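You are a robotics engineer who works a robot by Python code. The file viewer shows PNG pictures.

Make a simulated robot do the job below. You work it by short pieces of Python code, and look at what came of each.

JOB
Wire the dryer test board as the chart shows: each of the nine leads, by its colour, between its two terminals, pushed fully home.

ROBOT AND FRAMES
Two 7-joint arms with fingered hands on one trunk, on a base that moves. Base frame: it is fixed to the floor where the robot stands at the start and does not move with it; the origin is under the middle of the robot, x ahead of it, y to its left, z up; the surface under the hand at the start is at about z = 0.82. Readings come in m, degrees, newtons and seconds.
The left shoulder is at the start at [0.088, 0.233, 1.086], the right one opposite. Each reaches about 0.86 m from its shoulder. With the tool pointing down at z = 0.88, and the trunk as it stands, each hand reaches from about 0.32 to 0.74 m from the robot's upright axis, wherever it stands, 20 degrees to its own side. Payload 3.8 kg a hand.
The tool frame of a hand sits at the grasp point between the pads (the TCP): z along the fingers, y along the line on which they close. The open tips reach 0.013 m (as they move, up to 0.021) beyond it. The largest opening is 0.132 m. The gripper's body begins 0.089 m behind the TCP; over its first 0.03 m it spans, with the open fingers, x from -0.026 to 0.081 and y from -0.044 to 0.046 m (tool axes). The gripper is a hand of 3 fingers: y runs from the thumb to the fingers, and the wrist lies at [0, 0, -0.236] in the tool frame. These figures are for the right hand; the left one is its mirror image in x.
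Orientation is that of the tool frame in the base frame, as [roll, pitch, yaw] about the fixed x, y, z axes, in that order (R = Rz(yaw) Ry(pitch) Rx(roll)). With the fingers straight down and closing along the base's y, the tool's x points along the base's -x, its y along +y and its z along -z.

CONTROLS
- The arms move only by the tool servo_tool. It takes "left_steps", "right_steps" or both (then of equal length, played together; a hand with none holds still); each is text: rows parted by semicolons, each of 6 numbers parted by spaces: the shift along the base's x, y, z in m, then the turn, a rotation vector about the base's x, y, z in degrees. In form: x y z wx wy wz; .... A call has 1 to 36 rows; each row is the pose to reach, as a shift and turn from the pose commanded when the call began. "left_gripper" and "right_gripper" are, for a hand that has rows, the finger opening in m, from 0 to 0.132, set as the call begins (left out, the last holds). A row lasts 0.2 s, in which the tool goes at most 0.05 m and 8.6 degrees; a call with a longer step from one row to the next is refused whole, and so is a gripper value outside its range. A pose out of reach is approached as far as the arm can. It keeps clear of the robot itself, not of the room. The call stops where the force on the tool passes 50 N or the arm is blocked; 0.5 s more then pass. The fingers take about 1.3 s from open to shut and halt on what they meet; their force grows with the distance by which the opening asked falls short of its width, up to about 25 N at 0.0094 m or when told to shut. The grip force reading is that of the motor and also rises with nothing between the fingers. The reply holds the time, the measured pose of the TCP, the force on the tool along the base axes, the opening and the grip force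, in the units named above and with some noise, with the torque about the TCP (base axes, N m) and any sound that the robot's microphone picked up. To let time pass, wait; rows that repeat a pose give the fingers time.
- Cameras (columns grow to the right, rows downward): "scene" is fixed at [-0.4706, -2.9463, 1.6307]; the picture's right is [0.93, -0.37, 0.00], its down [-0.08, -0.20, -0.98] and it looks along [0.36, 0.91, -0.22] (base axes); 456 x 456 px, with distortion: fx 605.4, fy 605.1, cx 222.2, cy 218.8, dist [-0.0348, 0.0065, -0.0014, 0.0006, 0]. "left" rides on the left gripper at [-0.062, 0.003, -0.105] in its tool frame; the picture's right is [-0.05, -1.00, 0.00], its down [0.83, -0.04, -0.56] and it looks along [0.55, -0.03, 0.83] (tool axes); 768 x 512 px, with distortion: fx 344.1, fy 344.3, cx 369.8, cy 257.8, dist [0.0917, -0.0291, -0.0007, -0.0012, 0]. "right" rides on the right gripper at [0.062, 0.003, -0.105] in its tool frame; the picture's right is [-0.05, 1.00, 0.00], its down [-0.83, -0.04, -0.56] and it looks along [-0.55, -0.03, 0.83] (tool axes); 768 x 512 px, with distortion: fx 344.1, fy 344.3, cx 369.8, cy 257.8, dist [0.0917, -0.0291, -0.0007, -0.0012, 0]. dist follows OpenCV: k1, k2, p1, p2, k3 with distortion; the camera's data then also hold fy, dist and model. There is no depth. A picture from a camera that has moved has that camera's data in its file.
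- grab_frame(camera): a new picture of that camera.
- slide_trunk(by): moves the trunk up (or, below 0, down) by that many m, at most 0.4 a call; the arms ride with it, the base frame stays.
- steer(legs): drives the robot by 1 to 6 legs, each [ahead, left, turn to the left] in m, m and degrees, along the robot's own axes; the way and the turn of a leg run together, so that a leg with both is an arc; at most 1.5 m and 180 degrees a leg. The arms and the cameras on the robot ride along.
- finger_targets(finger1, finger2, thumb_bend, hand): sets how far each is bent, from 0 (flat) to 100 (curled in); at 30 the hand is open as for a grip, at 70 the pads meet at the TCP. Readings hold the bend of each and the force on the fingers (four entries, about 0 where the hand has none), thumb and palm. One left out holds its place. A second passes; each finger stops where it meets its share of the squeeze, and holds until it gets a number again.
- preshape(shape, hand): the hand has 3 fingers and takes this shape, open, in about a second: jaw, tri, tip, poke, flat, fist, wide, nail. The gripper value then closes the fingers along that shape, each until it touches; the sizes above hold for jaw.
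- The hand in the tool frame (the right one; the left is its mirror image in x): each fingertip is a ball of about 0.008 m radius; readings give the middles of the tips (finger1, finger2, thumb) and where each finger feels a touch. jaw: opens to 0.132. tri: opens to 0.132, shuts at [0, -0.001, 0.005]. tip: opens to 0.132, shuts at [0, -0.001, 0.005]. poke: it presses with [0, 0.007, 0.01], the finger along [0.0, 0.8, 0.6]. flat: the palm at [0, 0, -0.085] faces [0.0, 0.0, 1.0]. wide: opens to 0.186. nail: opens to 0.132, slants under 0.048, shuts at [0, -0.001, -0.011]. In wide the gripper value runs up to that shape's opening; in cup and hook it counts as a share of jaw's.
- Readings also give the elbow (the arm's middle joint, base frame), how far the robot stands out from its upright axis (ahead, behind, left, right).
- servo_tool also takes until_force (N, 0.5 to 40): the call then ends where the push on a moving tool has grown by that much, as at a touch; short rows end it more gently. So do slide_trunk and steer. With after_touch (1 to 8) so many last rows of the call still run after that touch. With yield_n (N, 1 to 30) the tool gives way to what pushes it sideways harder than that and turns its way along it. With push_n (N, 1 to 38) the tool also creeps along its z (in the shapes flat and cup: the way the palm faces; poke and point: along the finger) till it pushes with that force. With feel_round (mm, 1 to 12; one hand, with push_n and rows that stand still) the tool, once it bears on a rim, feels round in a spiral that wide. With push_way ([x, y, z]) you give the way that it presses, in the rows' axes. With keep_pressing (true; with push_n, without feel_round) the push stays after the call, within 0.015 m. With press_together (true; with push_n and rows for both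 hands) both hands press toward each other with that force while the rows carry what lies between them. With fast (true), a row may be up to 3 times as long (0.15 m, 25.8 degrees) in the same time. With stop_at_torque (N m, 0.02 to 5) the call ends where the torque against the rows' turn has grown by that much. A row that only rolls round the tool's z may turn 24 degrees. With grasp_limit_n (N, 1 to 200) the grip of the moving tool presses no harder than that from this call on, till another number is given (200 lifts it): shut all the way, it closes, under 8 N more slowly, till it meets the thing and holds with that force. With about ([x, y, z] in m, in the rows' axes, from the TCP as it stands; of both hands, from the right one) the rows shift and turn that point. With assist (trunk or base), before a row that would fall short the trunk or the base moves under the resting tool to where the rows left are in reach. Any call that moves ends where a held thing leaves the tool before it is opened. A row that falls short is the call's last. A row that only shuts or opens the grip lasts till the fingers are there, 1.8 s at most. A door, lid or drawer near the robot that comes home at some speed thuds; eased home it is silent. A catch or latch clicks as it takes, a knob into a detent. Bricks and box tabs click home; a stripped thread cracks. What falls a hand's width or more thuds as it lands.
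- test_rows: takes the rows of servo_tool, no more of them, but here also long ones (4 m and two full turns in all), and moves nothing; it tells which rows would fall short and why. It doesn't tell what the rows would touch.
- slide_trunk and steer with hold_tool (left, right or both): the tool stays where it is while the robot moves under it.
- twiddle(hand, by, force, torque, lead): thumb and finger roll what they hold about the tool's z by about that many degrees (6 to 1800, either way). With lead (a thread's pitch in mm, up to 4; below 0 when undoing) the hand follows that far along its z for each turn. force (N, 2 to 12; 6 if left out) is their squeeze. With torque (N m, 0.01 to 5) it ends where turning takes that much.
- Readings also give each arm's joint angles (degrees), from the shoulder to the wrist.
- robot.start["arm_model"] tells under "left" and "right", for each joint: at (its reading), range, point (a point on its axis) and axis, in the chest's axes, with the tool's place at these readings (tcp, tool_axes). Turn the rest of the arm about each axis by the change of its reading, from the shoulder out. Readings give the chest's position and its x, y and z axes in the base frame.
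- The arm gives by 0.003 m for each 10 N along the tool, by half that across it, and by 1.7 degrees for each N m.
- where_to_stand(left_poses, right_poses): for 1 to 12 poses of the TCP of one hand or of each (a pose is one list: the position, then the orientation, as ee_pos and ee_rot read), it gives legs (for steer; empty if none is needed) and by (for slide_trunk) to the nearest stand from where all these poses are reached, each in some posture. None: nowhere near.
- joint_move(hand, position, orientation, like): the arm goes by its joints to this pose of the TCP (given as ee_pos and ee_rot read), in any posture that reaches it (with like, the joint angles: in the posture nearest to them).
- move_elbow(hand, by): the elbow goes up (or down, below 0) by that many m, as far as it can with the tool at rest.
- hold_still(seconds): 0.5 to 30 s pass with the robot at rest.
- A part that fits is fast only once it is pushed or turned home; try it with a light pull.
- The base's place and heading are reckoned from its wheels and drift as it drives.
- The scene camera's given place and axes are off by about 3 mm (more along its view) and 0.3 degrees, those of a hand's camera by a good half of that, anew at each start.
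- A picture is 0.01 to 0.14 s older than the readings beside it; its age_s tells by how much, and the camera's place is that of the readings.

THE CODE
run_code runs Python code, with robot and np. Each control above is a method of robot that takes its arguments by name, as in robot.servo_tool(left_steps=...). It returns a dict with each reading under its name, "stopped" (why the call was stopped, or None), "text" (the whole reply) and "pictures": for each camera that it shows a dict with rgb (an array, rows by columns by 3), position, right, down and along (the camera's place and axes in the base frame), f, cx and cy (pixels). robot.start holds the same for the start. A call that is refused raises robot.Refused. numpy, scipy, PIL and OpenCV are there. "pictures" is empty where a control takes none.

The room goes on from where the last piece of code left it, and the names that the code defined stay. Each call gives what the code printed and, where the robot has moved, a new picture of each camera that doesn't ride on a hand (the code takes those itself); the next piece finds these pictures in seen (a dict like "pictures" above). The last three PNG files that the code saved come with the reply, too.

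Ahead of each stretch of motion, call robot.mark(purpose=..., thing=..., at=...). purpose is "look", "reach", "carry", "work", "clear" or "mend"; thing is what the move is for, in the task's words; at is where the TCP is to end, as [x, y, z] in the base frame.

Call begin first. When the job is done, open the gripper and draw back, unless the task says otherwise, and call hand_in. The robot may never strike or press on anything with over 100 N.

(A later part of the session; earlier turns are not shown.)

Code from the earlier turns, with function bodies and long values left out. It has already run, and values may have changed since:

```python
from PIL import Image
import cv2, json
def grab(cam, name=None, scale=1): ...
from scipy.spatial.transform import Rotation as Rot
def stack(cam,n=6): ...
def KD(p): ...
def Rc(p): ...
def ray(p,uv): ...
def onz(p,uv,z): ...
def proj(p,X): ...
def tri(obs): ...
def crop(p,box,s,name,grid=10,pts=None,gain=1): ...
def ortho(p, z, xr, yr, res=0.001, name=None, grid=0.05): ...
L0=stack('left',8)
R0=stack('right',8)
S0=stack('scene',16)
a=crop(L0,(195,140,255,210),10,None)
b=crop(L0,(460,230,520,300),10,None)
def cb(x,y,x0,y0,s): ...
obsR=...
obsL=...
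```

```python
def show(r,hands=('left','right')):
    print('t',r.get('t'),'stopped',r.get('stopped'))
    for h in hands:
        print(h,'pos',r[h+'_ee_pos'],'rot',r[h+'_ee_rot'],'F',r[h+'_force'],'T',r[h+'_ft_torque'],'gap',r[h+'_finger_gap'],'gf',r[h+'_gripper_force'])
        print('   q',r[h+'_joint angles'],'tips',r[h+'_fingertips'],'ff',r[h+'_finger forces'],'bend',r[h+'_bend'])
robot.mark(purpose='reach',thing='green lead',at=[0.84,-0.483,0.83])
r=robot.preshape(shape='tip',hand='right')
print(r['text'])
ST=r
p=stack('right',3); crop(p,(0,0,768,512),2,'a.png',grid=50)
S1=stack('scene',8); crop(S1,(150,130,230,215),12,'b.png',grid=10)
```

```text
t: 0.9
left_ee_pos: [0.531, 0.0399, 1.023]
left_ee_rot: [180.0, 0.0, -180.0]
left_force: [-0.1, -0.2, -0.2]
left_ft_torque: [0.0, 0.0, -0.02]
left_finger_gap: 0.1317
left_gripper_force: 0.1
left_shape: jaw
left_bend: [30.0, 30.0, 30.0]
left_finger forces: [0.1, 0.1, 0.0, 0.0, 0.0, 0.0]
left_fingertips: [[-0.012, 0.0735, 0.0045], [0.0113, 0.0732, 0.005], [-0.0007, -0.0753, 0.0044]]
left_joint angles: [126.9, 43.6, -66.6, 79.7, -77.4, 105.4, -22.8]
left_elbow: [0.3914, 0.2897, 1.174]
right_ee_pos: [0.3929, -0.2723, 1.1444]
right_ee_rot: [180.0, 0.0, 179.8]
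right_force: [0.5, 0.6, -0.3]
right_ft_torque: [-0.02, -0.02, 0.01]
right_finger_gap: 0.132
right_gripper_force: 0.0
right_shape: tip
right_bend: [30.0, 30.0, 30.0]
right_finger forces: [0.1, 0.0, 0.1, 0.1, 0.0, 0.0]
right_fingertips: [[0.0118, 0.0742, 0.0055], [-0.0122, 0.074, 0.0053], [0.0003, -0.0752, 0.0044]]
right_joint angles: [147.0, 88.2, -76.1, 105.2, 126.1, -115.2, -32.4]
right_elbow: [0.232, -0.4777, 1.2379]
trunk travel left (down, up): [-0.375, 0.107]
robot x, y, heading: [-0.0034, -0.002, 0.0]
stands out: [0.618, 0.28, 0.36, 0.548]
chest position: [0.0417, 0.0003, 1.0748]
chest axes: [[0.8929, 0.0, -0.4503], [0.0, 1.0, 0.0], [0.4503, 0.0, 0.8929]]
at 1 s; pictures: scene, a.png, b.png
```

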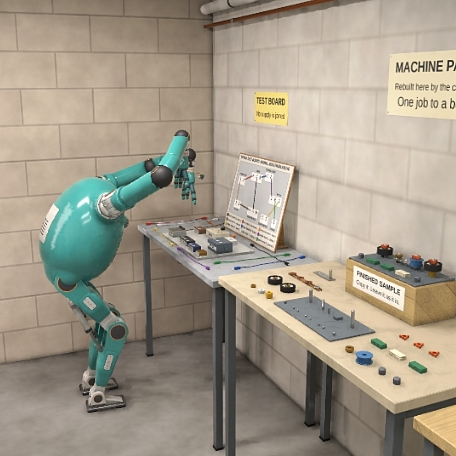

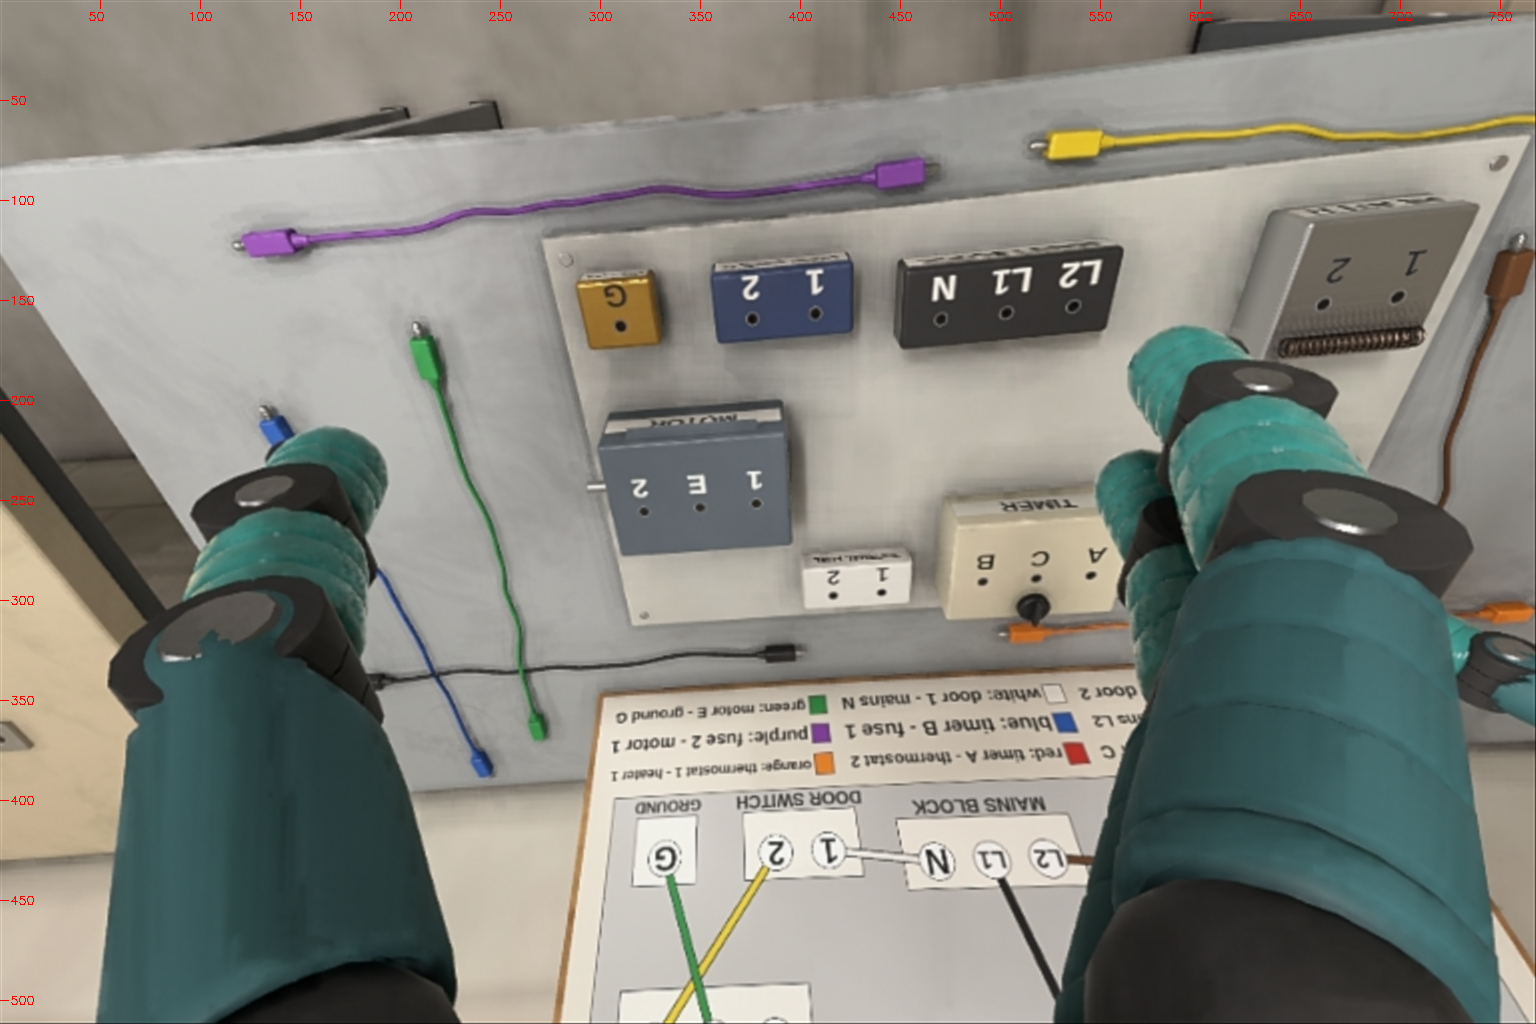

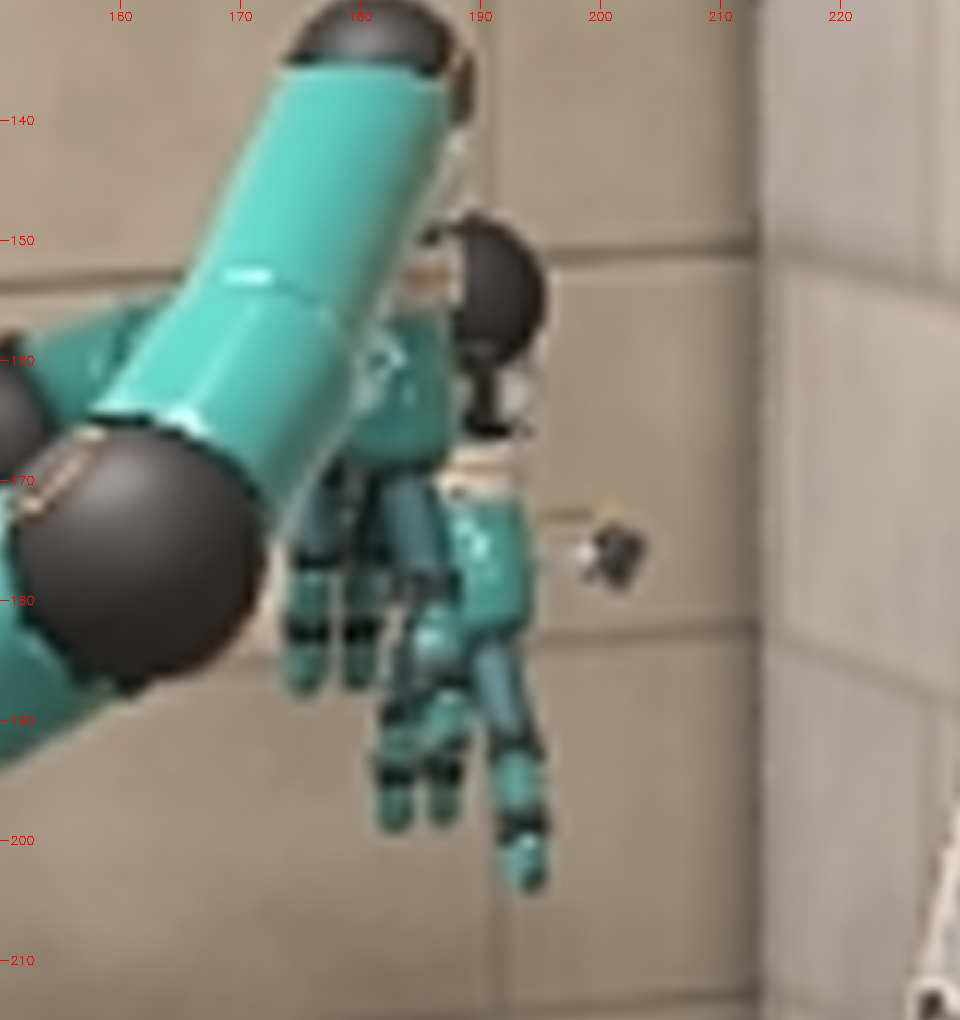

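```python
AM=robot.start['arm_model']
def Re(rot): return Rot.from_euler('xyz',rot,degrees=True).as_matrix()
def eul(R): return Rot.from_matrix(R).as_euler('xyz',degrees=True)
def rv(v): return Rot.from_rotvec(np.radians(v)).as_matrix()
def unit(v): v=np.array(v,float); return v/np.linalg.norm(v)
def chest(st): return np.array(st['chest position']),np.array(st['chest axes']).T
def rodr(a,t):
    K=np.array([[0,-a[2],a[1]],[a[2],0,-a[0]],[-a[1],a[0],0]]); return np.eye(3)+np.sin(t)*K+(1-np.cos(t))*K@K
MOD={h:dict(at=np.array(AM[h]['at']),rng=np.array(AM[h]['range']),pt=np.array(AM[h]['point']),ax=np.array([unit(a) for a in AM[h]['axis']]),tcp=np.array(AM[h]['tcp']),R=Rot.from_matrix(np.array(AM[h]['tool_axes']).T).as_matrix()) for h in AM}
def fk(h,q,ch):
    m=MOD[h];R=ch[1].copy();t=ch[0].copy();P=[];A=[]
    for i in range(7):
        P.append(R@m['pt'][i]+t);A.append(R@m['ax'][i])
        Ri=rodr(m['ax'][i],np.radians(q[i]-m['at'][i]))
        t=t+R@(m['pt'][i]-Ri@m['pt'][i]);R=R@Ri
    return R@m['tcp']+t,R@m['R'],np.array(P),np.array(A)
def ik(h,pos,R,q0,ch,it=60,center=0.0):
    m=MOD[h];q=np.array(q0,float);lo,hi=m['rng'].T;mid=(lo+hi)/2;half=(hi-lo)/2
    for k in range(it):
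        p,Rq,P,A=fk(h,q,ch)
        e=np.r_[pos-p,0.25*Rot.from_matrix(R@Rq.T).as_rotvec()]
        if np.linalg.norm(e)<2e-4 and (center==0 or k>it*0.7): break
        J=np.r_[np.cross(A,p-P).T,0.25*A.T]
        w=np.ones(7)
        for rep in range(2):
            Jw=J*w;Ji=Jw.T@np.linalg.inv(Jw@Jw.T+1e-4*np.eye(6));dq=w*(Ji@e)
            if center and k<it*0.7:
                g=-((q-mid)/half)**5;dq=dq+center*w*((np.eye(7)-Ji@Jw)@g)
            bad=((q<=lo+1e-6)&(dq<0))|((q>=hi-1e-6)&(dq>0))
            if not bad.any():break
            w[bad]=0
        s=np.abs(dq).max()
        if s>0.35:dq*=0.35/s
        q=np.clip(q+np.degrees(dq),lo,hi)
    p,Rq,P,A=fk(h,q,ch)
    err=np.linalg.norm(np.r_[pos-p,0.25*Rot.from_matrix(R@Rq.T).as_rotvec()])
    return q,err,np.minimum(q-lo,hi-q).min(),P
for h in ('left','right'):
    p,R,P,A=fk(h,ST[h+'_joint angles'],chest(ST)); print(h,p,ST[h+'_ee_pos'],eul(R),P[3],P[1])
# heights from the 36.2 mm pitch
def pitchz(p,uvs,pitch=0.0362):
    zs=np.arange(0.83,0.9,0.0002); e=[abs(np.linalg.norm(onz(p,uvs[0],z)-onz(p,uvs[-1],z))-pitch*(len(uvs)-1)) for z in zs]
    z=zs[int(np.argmin(e))]; return [onz(p,u,z) for u in uvs]
f=lambda x,y:cb(x,y,280,190,5)
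print('motor',pitchz(R0,[f(490,307),f(349,317),f(209,327)]))
print('fuse',pitchz(R0,[f(803,530),f(682,538)]))
print('timer',pitchz(R0,[f(1326,488),f(1189,495),f(1056,503)]))
print('mains',pitchz(R0,[obsR['L2'],obsR['L1'],obsR['N']]))
print('G',onz(R0,obsR['G'],0.85))
g=lambda x,y:cb(x,y,125,140,7)
for n,uv in dict(redA=(160,582),redB=(552,544),whiteB=(630,551),whiteA=(232,590),yelB=(208,619),orB=(587,573),yelA=(325,727),purA=(377,758),blueB=(1237,817),greenB=(1130,799),blkB=(1128,862)).items(): print(n,onz(S0,g(*uv),0.825))
print('belly',[ (lambda d:S0['position']+d*(0-S0['position'][1])/d[1])(ray(S0,u)) for u in [(127.5,222),(123,236),(113,258),(100,272),(127,332)]])
a=ortho(R0,0.822,(0.70,0.82),(-0.64,-0.42),0.0003,None,0.02);b=ortho(R0,0.831,(0.36,0.44),(-0.26,-0.04),0.0003,None,0.02)
Image.fromarray(np.vstack([a,b[:,:a.shape[1]]])).save('a.png')
```

```text
left [0.5313 0.0394 1.0234] [0.531, 0.0399, 1.023] [-179.9989   -0.0555 -179.9866] [0.3943 0.2912 1.1746] [0.0882 0.2336 1.0863]
right [ 0.3936 -0.2717  1.1449] [0.3929, -0.2723, 1.1444] [179.991   -0.0244 179.989 ] [ 0.2332 -0.48    1.2388] [ 0.0856 -0.2315  1.0928]
motor [array([ 0.5697, -0.2711,  0.8812]), array([ 0.5708, -0.3074,  0.8812]), array([ 0.5719, -0.3435,  0.8812])]
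fuse [array([ 0.6739, -0.1804,  0.851 ]), array([ 0.6752, -0.2166,  0.851 ])]
timer [array([ 0.6492, -0.0422,  0.8698]), array([ 0.65  , -0.0786,  0.8698]), array([ 0.6512, -0.1146,  0.8698])]
mains [array([ 0.464 , -0.0885,  0.8566]), array([ 0.4651, -0.1247,  0.8566]), array([ 0.4663, -0.1608,  0.8566])]
G [ 0.4623 -0.3458  0.85  ]
redA [0.4195 0.4421 0.825 ]
redB [0.7771 0.4577 0.825 ]
whiteB [0.8304 0.4061 0.825 ]
whiteA [0.4676 0.3909 0.825 ]
yelB [0.4208 0.2982 0.825 ]
orB [0.7654 0.34   0.825 ]
yelA [ 0.4085 -0.0614  0.825 ]
purA [ 0.4176 -0.1571  0.825 ]
blueB [ 0.9132 -0.5191  0.825 ]
greenB [ 0.8666 -0.4523  0.825 ]
blkB [ 0.7951 -0.585   0.825 ]
belly [array([0.1977, 0.    , 0.9452]), array([0.1719, 0.    , 0.8744]), array([0.1163, 0.    , 0.7643]), array([0.047 , 0.    , 0.6979]), array([0.1734, 0.    , 0.3519])]
at 1 s; pictures: a.png
```

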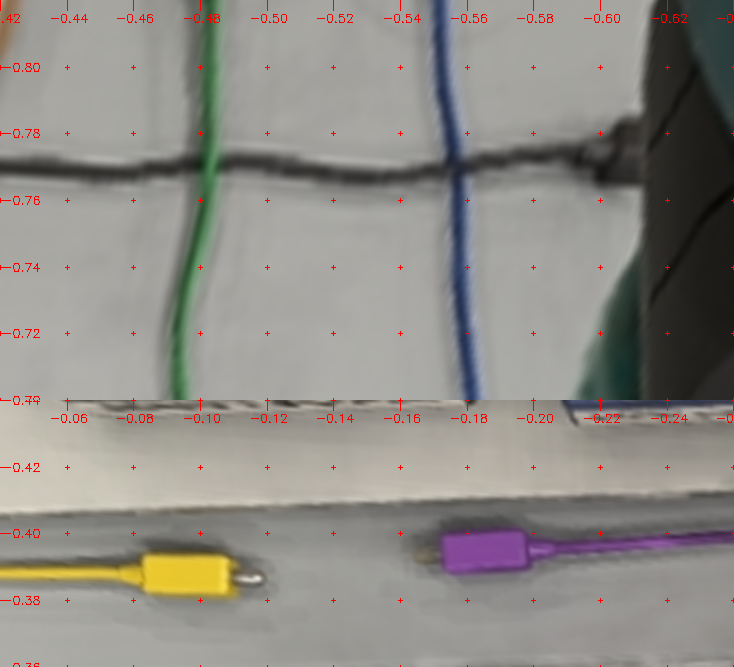

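```python
SOCK={'H1':[0.4685,0.0758,0.864],'H2':[0.4696,0.0397,0.864],'L2':[0.4636,-0.0877,0.856],'L1':[0.4647,-0.1241,0.856],'N':[0.466,-0.1604,0.856],'D1':[0.4582,-0.2321,0.856],'D2':[0.4594,-0.2683,0.856],'G':[0.4623,-0.3458,0.850],
'M1':[0.570,-0.2711,0.880],'ME':[0.571,-0.3074,0.880],'M2':[0.572,-0.3435,0.880],'F1':[0.6745,-0.1804,0.850],'F2':[0.6757,-0.2166,0.850],'TA':[0.649,-0.0422,0.870],'TC':[0.650,-0.0786,0.870],'TB':[0.651,-0.1146,0.870],'S1':[0.61,0.090,0.86],'S2':[0.611,0.054,0.86]}
SOCK={k:np.array(v) for k,v in SOCK.items()}
PL={'purA':(0.395,-0.185,92),'purB':(0.417,-0.541,-88),'yelA':(0.388,-0.095,-90),'yelB':(0.39,0.265,90),'grnA':(0.485,-0.475,180),'grnB':(0.84,-0.483,0),'bluA':(0.535,-0.588,180),'bluB':(0.89,-0.546,3),'blkA':(0.76,-0.257,90),'blkB':(0.775,-0.615,-88),'orA':(0.745,-0.053,-90),'orB':(0.738,0.30,90),'brnA':(0.473,0.168,191),'brnB':(0.82,0.21,5),'whA':(0.447,0.355,180),'whB':(0.80,0.37,0),'redA':(0.395,0.41,180),'redB':(0.75,0.425,0)}
SG={'right':1,'left':-1}; TH=np.radians(25.4); Z=np.array([0,0,1.])
def hdir(d): return np.array([np.cos(np.radians(d)),np.sin(np.radians(d)),0])
def frame(a,b): return np.array([a,b,np.cross(a,b)]).T
def inhand(h,a):
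    s=SG[h];cv=np.array([s*np.cos(TH),np.sin(TH),0]);a=np.radians(a)
    return np.sin(a)*Z+np.cos(a)*cv,-np.cos(a)*Z+np.sin(a)*cv
PC={h:np.array([-0.006*SG[h],0,0.0045]) for h in SG}
def pick_pose(h,c,psi,a,zt=0.820,back=0.004,up=0.009):
    pt,ut=inhand(h,a);R=frame(hdir(psi),Z)@frame(pt,ut).T
    w=np.array([c[0],c[1],zt+up])-back*hdir(psi)
    return w-R@PC[h],R
def ins_pose0(h,s,lean,a,hz=0.018):
    pt,ut=inhand(h,a);R=frame(-Z,hdir(lean))@frame(pt,ut).T
    return s+hz*Z-R@PC[h],R
rs=np.random.RandomState(0)
def best(h,pos,R,ch,n=6):
    out=[];m=MOD[h]
    for sgn in (1,-1):
        b=None
        for i in range(n):
            q0=np.array([rs.uniform(40,140),rs.uniform(20,90),rs.uniform(-90,-10),rs.uniform(50,120),rs.uniform(-140,140),sgn*70,rs.uniform(-140,140)])
            q,e,mg,P=ik(h,pos,R,q0,ch,50,0.5)
            if e<1e-3 and q[5]*sgn>0 and (b is None or mg>b[0]): b=(mg,q,P[3])
        out.append(b)
    return out
def fmt(b): return ' | '.join('--' if x is None else '%2.0f %s ez%.2f'%(x[0],np.round(x[1]).astype(int),x[2][2]) for x in b)
c0=chest(ST)
for h,off,names in [('right',(0,0),['purA','purB','yelA','blkA','orA','grnA']),('right',(0.09,-0.12),['purA','purB','grnA','grnB','bluA','bluB','blkA','blkB']),('left',(0.09,0),['yelA','yelB','orA','orB','brnA','brnB','whA','whB','redA','redB'])]:
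    ch=(c0[0]+np.r_[off,0],c0[1]);print(h,off)
    for n in names:
        print(' ',n,fmt(best(h,*pick_pose(h,PL[n],PL[n][2],48),ch,4)))
```

```text
right (0, 0)
  purA 12 [103  99 -99 123 -35  39 160] ez1.14 | 23 [ 33  75  -8 121 113 -67   8] ez0.97
  purB 15 [  94   97  -88  121 -125  100   24] ez1.13 | 17 [ 103   97  -98  121   56  -98 -155] ez1.14
  yelA 17 [ 137   20 -114   99  -68   98   69] ez1.18 | 14 [ 134   21 -111   99  110 -101 -109] ez1.17
  blkA -- | --
  orA -- | --
  grnA -- | --
right (0.09, -0.12)
  purA -- |  2 [ -28  145   29  140 -123  -10  -95] ez1.23
  purB  2 [ 43 -17  22 142 106 104 -87] ez0.77 |  0 [ 118   85 -115  144   67 -108 -122] ez1.15
  grnA 12 [120   1 119  81  50 103   7] ez1.07 |  6 [ 109   74 -101   81  124 -109  -89] ez1.11
  grnB 39 [  92   74  -75   82 -125   38  -64] ez1.07 | 62 [ 70  63 -34  81  47 -53  98] ez0.97
  bluA  0 [ 109   66 -113   47  -59  115   61] ez1.10 |  0 [ 109   66 -113   47  120 -115 -119] ez1.10
  bluB  1 [  97   15   83   56  157   66 -171] ez0.98 | 54 [ 83  64 -49  56  72 -40  74] ez1.01
  blkA 23 [ 111   52 -105   48  -14   66  149] ez1.08 | 31 [ 87  44 -34  47 104 -84 -13] ez0.98
  blkB 36 [ 99  13  68  39  87  76 -47] ez0.99 | 36 [ 98  13  65  39 -91 -76 133] ez0.98
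left (0.09, 0)
  yelA  5 [  79   45  -63  139 -125   57  -98] ez0.94 |  6 [ 153   29 -138  138  -38  -33 -148] ez1.27
  yelB  6 [ 132   46 -118  138  -82   96   87] ez1.18 |  6 [ 131   46 -117  138   98  -97  -92] ez1.18
  orA 17 [ 122   35 -118   53    1   48  155] ez1.11 | 42 [ 91  27 -36  53  93 -73   4] ez0.96
  orB 17 [ 119   36 -111   54  -99   98   16] ez1.10 | 14 [ 95  -9  51  53 -89 -94 141] ez0.95
  brnA 23 [ 114   61 -101   90  -40   92  118] ez1.11 | 16 [101  61 -82  90 131 -99 -54] ez1.07
  brnB 25 [ 105   61  -86   92 -139   57  -33] ez1.08 | 37 [ 71  39 -26  91  19 -78 109] ez0.90
  whA 16 [121  -3 119  92  50  99   1] ez1.06 |  9 [ 107   80  -99   92  124 -106  -84] ez1.12
  whB 34 [  81   79  -62   93 -130   42  -62] ez1.05 | 52 [ 58  61 -19  92  42 -61  95] ez0.94
  redA 22 [116   0 114 100  51  93 -11] ez1.04 |  9 [ 102   92  -96  101  119 -106  -88] ez1.12
  redB 36 [  70   90  -56  100 -128   36  -63] ez1.08 | 44 [ 64  88 -47 100  53 -39 113] ez1.06
at 1 s; pictures: none, as the robot has not moved
```

```python
from scipy.spatial.transform import Slerp
from scipy.ndimage import gaussian_filter1d
def pose(h,st=None):
    st=st or ST; return np.array(st[h+'_ee_pos'],float),Re(st[h+'_ee_rot'])
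def dense(wps,smooth=1.0,lin=0.045,ang=8.0):
    # wps: list of (pos,R); returns dense samples, parameter in rows
    s=[0]
    for (p0,R0_),(p1,R1_) in zip(wps[:-1],wps[1:]):
        s.append(s[-1]+max(np.linalg.norm(p1-p0)/lin,np.degrees(Rot.from_matrix(R1_@R0_.T).magnitude())/ang,1e-3))
    s=np.array(s);n=int(s[-1]*10)+2;u=np.linspace(0,s[-1],n)
    P=np.array([np.interp(u,s,[w[0][i] for w in wps]) for i in range(3)]).T
    Q=Slerp(s,Rot.from_matrix([w[1] for w in wps]))(u).as_quat()
    for i in range(1,n):
        if Q[i]@Q[i-1]<0:Q[i]*=-1
    if smooth and len(wps)>2:
        X=np.c_[P,Q];k=min(n-1,int(smooth*40))
        Xe=np.r_[2*X[0]-X[k:0:-1],X,2*X[-1]-X[-2:-k-2:-1]]
        X2=gaussian_filter1d(Xe,smooth*10,axis=0,mode='nearest')[k:k+n];X2[0]=X[0];X2[-1]=X[-1]
        P=X2[:,:3];Q=X2[:,3:]/np.linalg.norm(X2[:,3:],axis=1)[:,None]
    return P,Q
def plan(h,wps,smooth=0.7,lin=0.045,ang=8.0,start=None,nmin=1,n=None,ease=True):
    wps=[start or pose(h)]+[(np.array(p,float),R) for p,R in wps]
    P,Q=dense(wps,smooth,lin,ang);RQ=Rot.from_quat(Q)
    d=np.maximum(np.linalg.norm(np.diff(P,axis=0),axis=1)/lin,np.degrees((RQ[1:]*RQ[:-1].inv()).magnitude())/ang)+1e-9
    s=np.r_[0,np.cumsum(d)];L=s[-1]
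    m=n or max(nmin,int(np.ceil(L+(1.0 if ease and L>1 else 0))))
    w=np.ones(m)
    if ease and m>=2 and m-1>=L-1e-6: w[0]=0.6;w[-1]=0.4
    u=np.minimum(np.cumsum(w)/w.sum()*L,L)
    Pi=np.array([np.interp(u,s,P[:,i]) for i in range(3)]).T;Ri=Slerp(s,RQ)(u).as_matrix()
    return list(zip(Pi,Ri))
def rows(path,start):
    p0,R0_=start;out=[]
    for p,R in path:
        out.append(' '.join('%.5f'%v for v in p-p0)+' '+' '.join('%.3f'%v for v in np.degrees(Rot.from_matrix(R@R0_.T).as_rotvec())))
    return '; '.join(out)
def test(h,path,step=1):
    pp=path[step-1::step]
    if pp[-1] is not path[-1]: pp=pp+[path[-1]]
    r=robot.test_rows(**{h+'_steps':rows(pp,pose(h))}); return r['text']
def simq(h,path,q=None,ch=None):
    q=np.array(ST[h+'_joint angles'] if q is None else q,float);ch=ch or chest(ST);mx=0;mm=999;dq=0
    for p,R in path:
        q2,e,mg,P=ik(h,p,R,q,ch,12,0.06);dq=max(dq,np.abs(q2-q).max());q=q2;mx=max(mx,e);mm=min(mm,mg)
    return dict(q=np.round(q),err=round(mx,4),margin=round(mm),endm=round(mg),dq=round(dq),elbow=P[3].round(2))
LOG=[]
def go(h,path,**kw):
    global ST
    for i in range(0,len(path),36):
        r=robot.servo_tool(**{h+'_steps':rows(path[i:i+36],pose(h))},**kw);ST=r;LOG.append((h,r['t'],r[h+'_ee_pos'],r[h+'_ee_rot'],r[h+'_joint angles']))
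        if r['stopped']: print('STOPPED',r['stopped']);break
    p,R=pose(h);e=p-path[-1][0];ea=np.degrees(Rot.from_matrix(R@path[-1][1].T).magnitude())
    print('t %.1f %s pos'%(r['t'],h),p,'err mm',(e*1000).round(1),'deg %.1f'%ea,'F',r[h+'_force'],'q',np.round(r[h+'_joint angles']).astype(int))
    return r
def fing(h,r=None):
    r=r or ST; print(h,'tips mm',(np.array(r[h+'_fingertips'])*1000).round(1).tolist(),'bend',r[h+'_bend'],'ff',r[h+'_finger forces'],'gap',r[h+'_finger_gap'],'F',r[h+'_force'])
pp,Rp=pick_pose('right',PL['purB'],PL['purB'][2],48)
pre=(pp+np.array([0,0.015,0.07]),Rp)
path=plan('right',[pre]);print(len(path),pre[0],eul(Rp));print(simq('right',path));print(test('right',path))
for s,lean in [('F2',-90),('F2',-135),('M1',-90)]:
    pi,Ri=ins_pose0('right',SOCK[s],lean,48)
    p2=plan('right',[(pp,Rp),(pp+[0,0,0.1],Rp),(pi+[0,0,0.07],Ri),(pi,Ri)],start=pre)
    print(s,lean,simq('right',path+p2));print(test('right',path+p2,3))
```

```text
17 [ 0.4194 -0.5222  0.906 ] [154.5278 -42.1682 -52.6394]
{'q': array([ 121.,  100., -105.,  124.,   62., -105., -160.]), 'err': np.float64(0.0001), 'margin': 0, 'endm': 10, 'dq': 10, 'elbow': array([ 0.2 , -0.53,  1.16])}
every row is in reach
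right fingertips at the last pose, as now bent (base frame): [[0.359, -0.556, 0.934], [0.348, -0.542, 0.918], [0.487, -0.501, 0.879]]
F2 -90 {'q': array([  79.,   59.,  -33.,   64.,  104.,  -83., -172.]), 'err': np.float64(0.0871), 'margin': 0, 'endm': 0, 'dq': 24, 'elbow': array([ 0.33, -0.44,  0.99])}
right hand would fall short: row 8, 9, 10, 11 (row 8: joint 7 at its end (1 is at the shoulder); short by 0.007 m and 2.0 degrees; another posture of the arm reaches the last pose; with assist the robot looks for a place from which the rows are in reach)
right fingertips at the last pose, as now bent (base frame): [[0.617, -0.252, 0.835], [0.607, -0.236, 0.85], [0.746, -0.197, 0.886]]
F2 -135 {'q': array([  92.,   76.,  -67.,   89.,  101.,  -43., -130.]), 'err': np.float64(0.0001), 'margin': 0, 'endm': 42, 'dq': 10, 'elbow': array([ 0.3 , -0.48,  1.07])}
every row is in reach
right fingertips at the last pose, as now bent (base frame): [[0.609, -0.2, 0.835], [0.613, -0.181, 0.85], [0.74, -0.252, 0.886]]
M1 -90 {'q': array([  62.,   49.,   10.,   78.,   87., -112., -172.]), 'err': np.float64(0.0562), 'margin': 0, 'endm': 0, 'dq': 35, 'elbow': array([ 0.29, -0.43,  0.91])}
right hand would fall short: row 8, 9, 10, 11 (row 8: joint 7 at its end (1 is at the shoulder); short by 0.008 m and 3.0 degrees; another posture of the arm reaches the last pose; with assist the robot looks for a place from which the rows are in reach)
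right fingertips at the last pose, as now bent (base frame): [[0.511, -0.306, 0.865], [0.501, -0.29, 0.88], [0.641, -0.251, 0.916]]
at 1 s; pictures: scene
```

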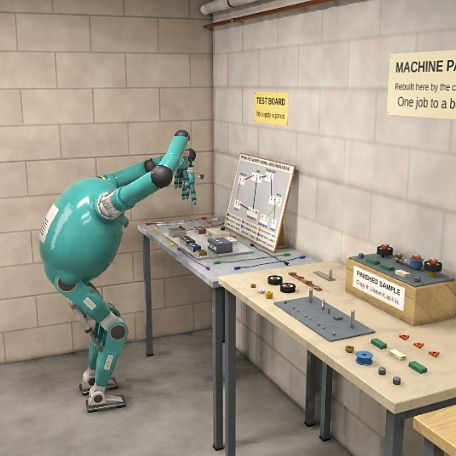

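```python
robot.mark(purpose='reach',thing='purple lead, right plug',at=[float(v) for v in pp])
ST=robot.preshape(shape='nail',hand='right');fing('right')
path=plan('right',[pre])
r=go('right',path,right_gripper=0.012);fing('right')
R1=stack('right',3);crop(R1,(0,0,768,512),1.8,'a.png',grid=50)
S1=stack('scene',8);crop(S1,(150,190,250,290),9,'b.png',grid=10)
```

```text
right tips mm [[11.8, 74.2, 5.5], [-12.2, 74.0, 5.3], [0.3, -75.2, 4.4]] bend [30.0, 30.0, 30.0] ff [0.0, 0.0, 0.0, 0.1, 0.0, 0.0] gap 0.132 F [0.3, 1.3, -0.4]
t 5.7 right pos [ 0.418  -0.5231  0.9059] err mm [-1.4 -0.9 -0.1] deg 0.2 F [0.0, -0.5, -0.5] q [ 136   99 -122  123   63 -102 -158]
right tips mm [[11.7, 13.5, -10.7], [-12.2, 14.6, -11.0], [0.0, -15.2, -12.1]] bend [72.0, 72.0, 57.0] ff [0.1, 0.1, 0.0, 0.0, 0.0, 0.0] gap 0.0111 F [0.0, -0.5, -0.5]
at 6 s; pictures: scene, a.png, b.png
```

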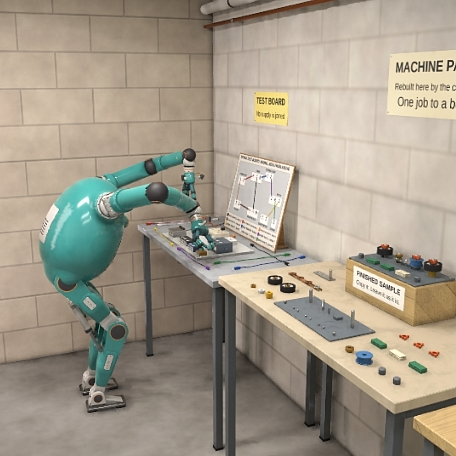

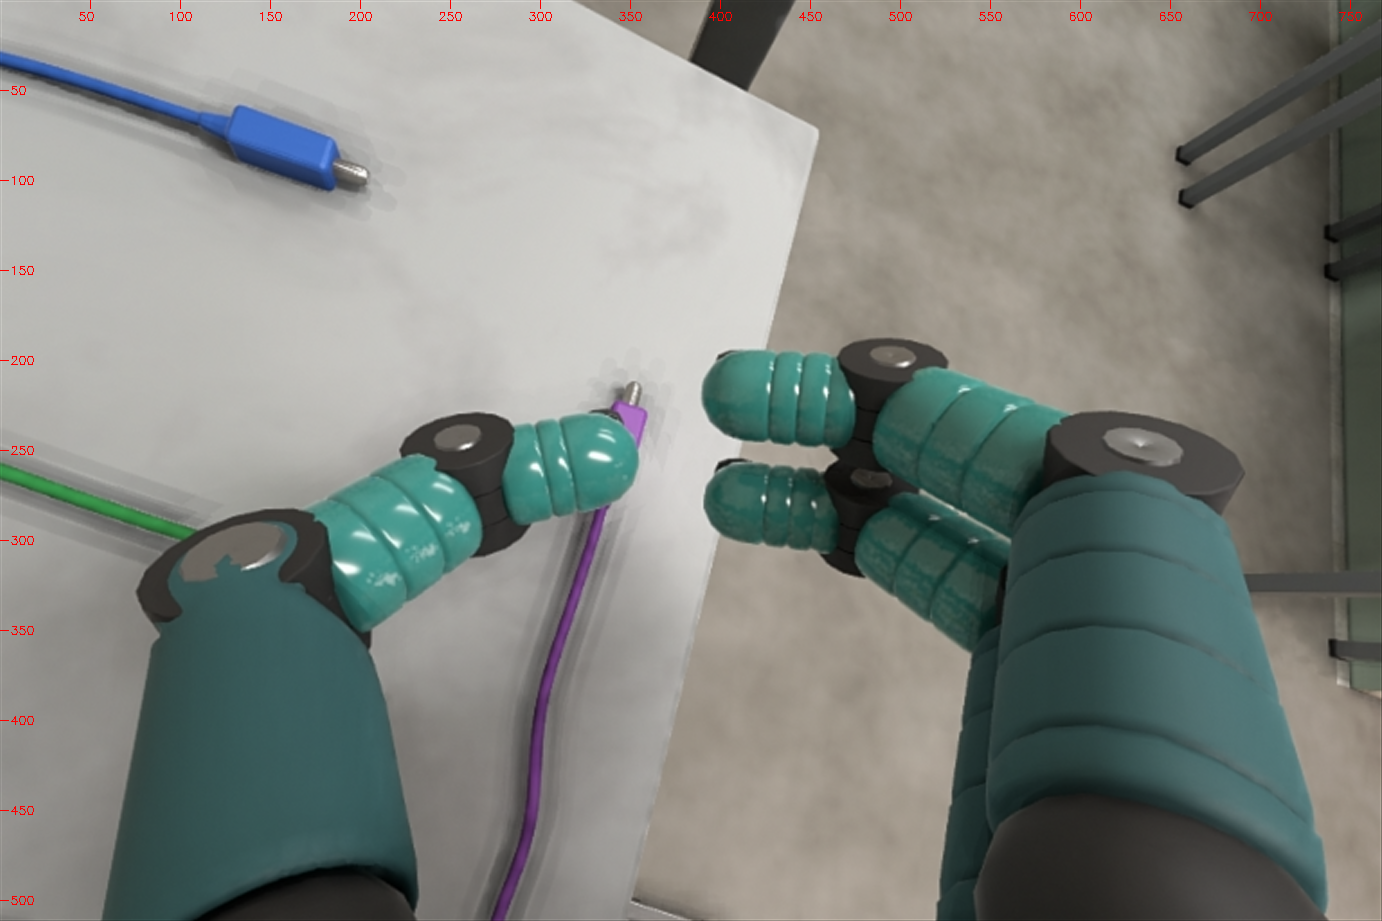

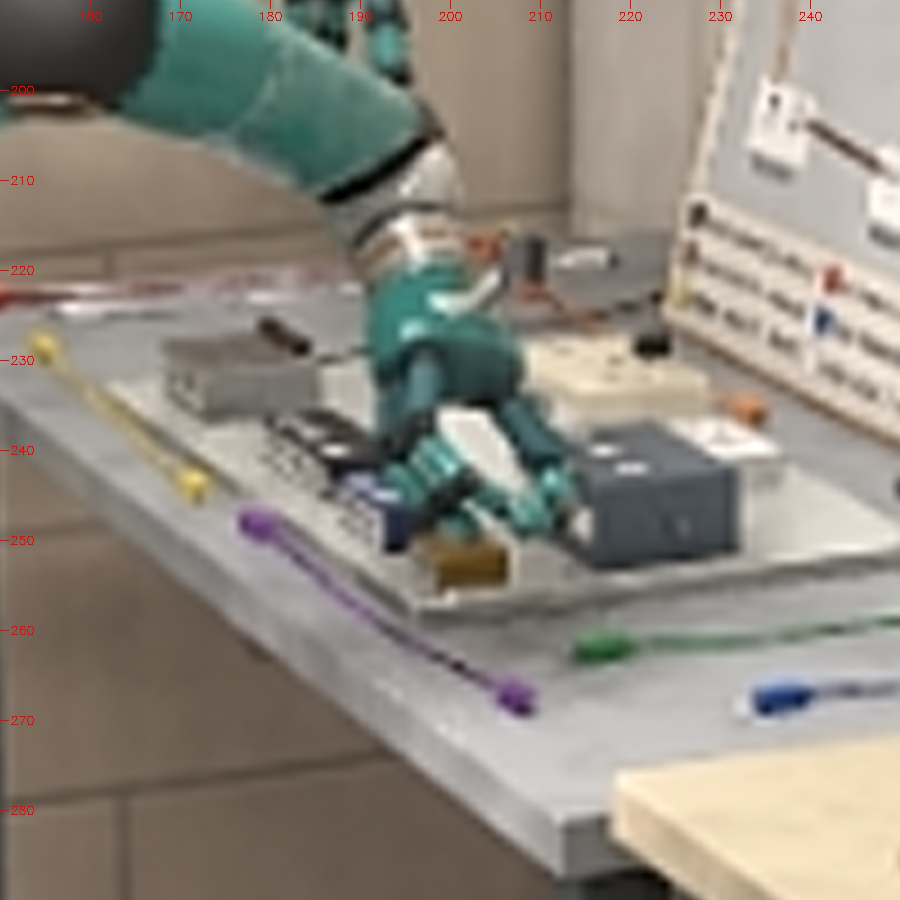

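```python
ST=robot.finger_targets(finger2=56,thumb_bend=56,hand='right');fing('right');print(ST['t'],ST['stopped'])
R2=stack('right',4);crop(R2,(0,0,768,512),1.8,'a.png',grid=50)
crop(R1,(100,45,220,120),10,'b.png')
```

```text
right tips mm [[11.7, 13.5, -10.7], [-12.0, 28.2, 3.4], [0.6, -22.1, -2.4]] bend [72.0, 58.0, 57.0] ff [0.0, 0.0, 0.1, 0.0, 0.0, 0.0] gap 0.0235 F [-0.7, 0.4, 0.1]
7.0 None
at 7 s; pictures: scene, a.png, b.png
```

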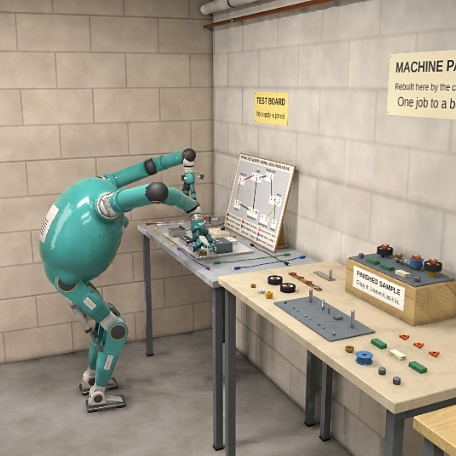

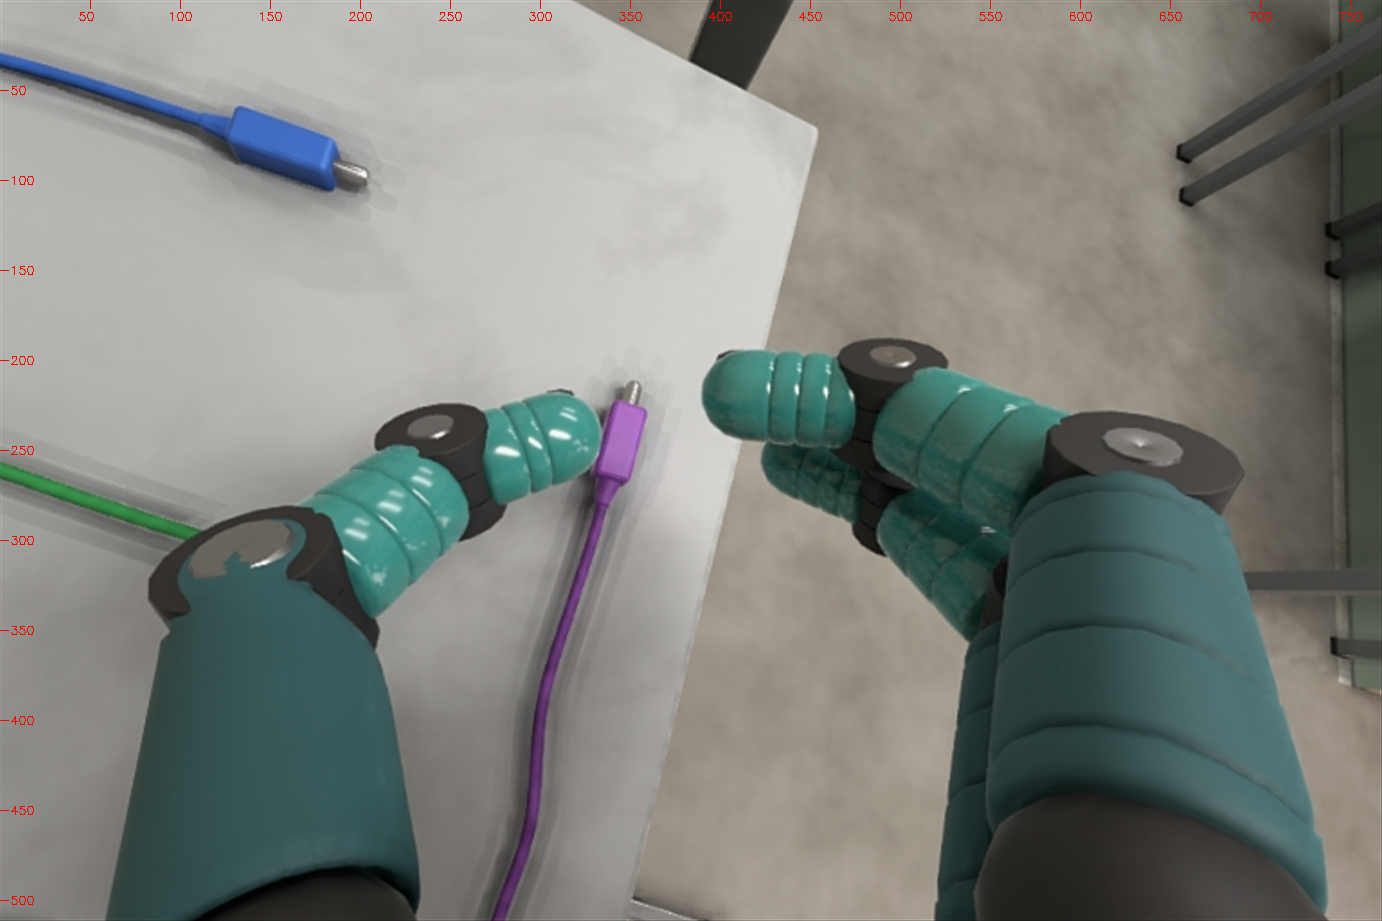

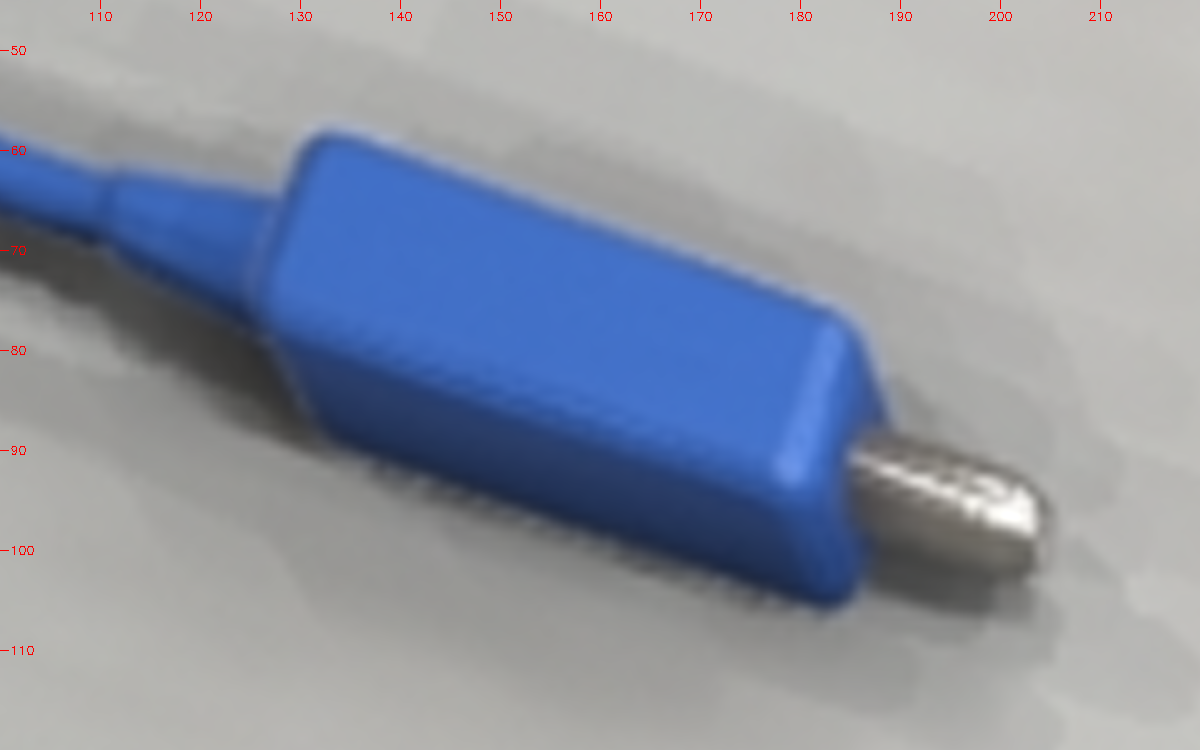

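```python
r=robot.grab_frame(camera='right');print(list(r.keys()));
def camtool(p,h,st=None):
    pos,R=pose(h,st);q=dict(p);q['position']=R.T@(p['position']-pos)
    for k in ('right','down','along'):q[k]=R.T@p[k]
    return q
CT=camtool(R2,'right');print({k:CT[k] for k in ('position','right','down','along')})
def onx(p,uv,x):
    d=ray(p,uv);return p['position']+d*(x-p['position'][0])/d[0]
for n,uv,x in [('thumb dip',(430/1.8,427/1.8),0.009),('thumb pip',(242/1.8,545/1.8),0.011),('f1 dip',(891/1.8,356/1.8),0.021),('f1 pip',(1142/1.8,445/1.8),0.023),('thumb dip nail',(457/1.8,437/1.8),0.009),('thumb pip nail',(235/1.8,553/1.8),0.011)]:
    print(n,onx(CT,uv,x)*1000)
print(robot.test_rows(right_steps='0 0 0 0 0 0')['text'])
p,R=pose('right');print([p+R@np.array(t) for t in ST['right_fingertips']])
crop(R2,(180,170,560,330),4,'a.png',grid=20,pts=proj(CT,np.array(ST['right_fingertips'])))
```

```text
['stopped', 'text', 'taken', 'pictures']
{'position': array([ 0.0615,  0.0017, -0.1056]), 'right': array([-0.0526,  0.9986, -0.0013]), 'down': array([-0.8309, -0.0445, -0.5547]), 'along': array([-0.554 , -0.0281,  0.8321])}
thumb dip [  9.     -41.556  -11.9764]
thumb pip [ 11.     -54.2555 -43.8625]
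f1 dip [ 21.      33.6169 -18.2571]
f1 pip [ 23.      49.9886 -48.2109]
thumb dip nail [  9.     -35.8988 -15.7656]
thumb pip nail [ 11.    -54.252 -45.35 ]
every row is in reach
right fingertips at the last pose, as now bent (base frame): [[0.412, -0.525, 0.926], [0.389, -0.526, 0.905], [0.439, -0.513, 0.901]]
[array([ 0.4109, -0.526 ,  0.9257]), array([ 0.3874, -0.5271,  0.9051]), array([ 0.4378, -0.5142,  0.9014])]
at 7 s; pictures: scene, a.png
```

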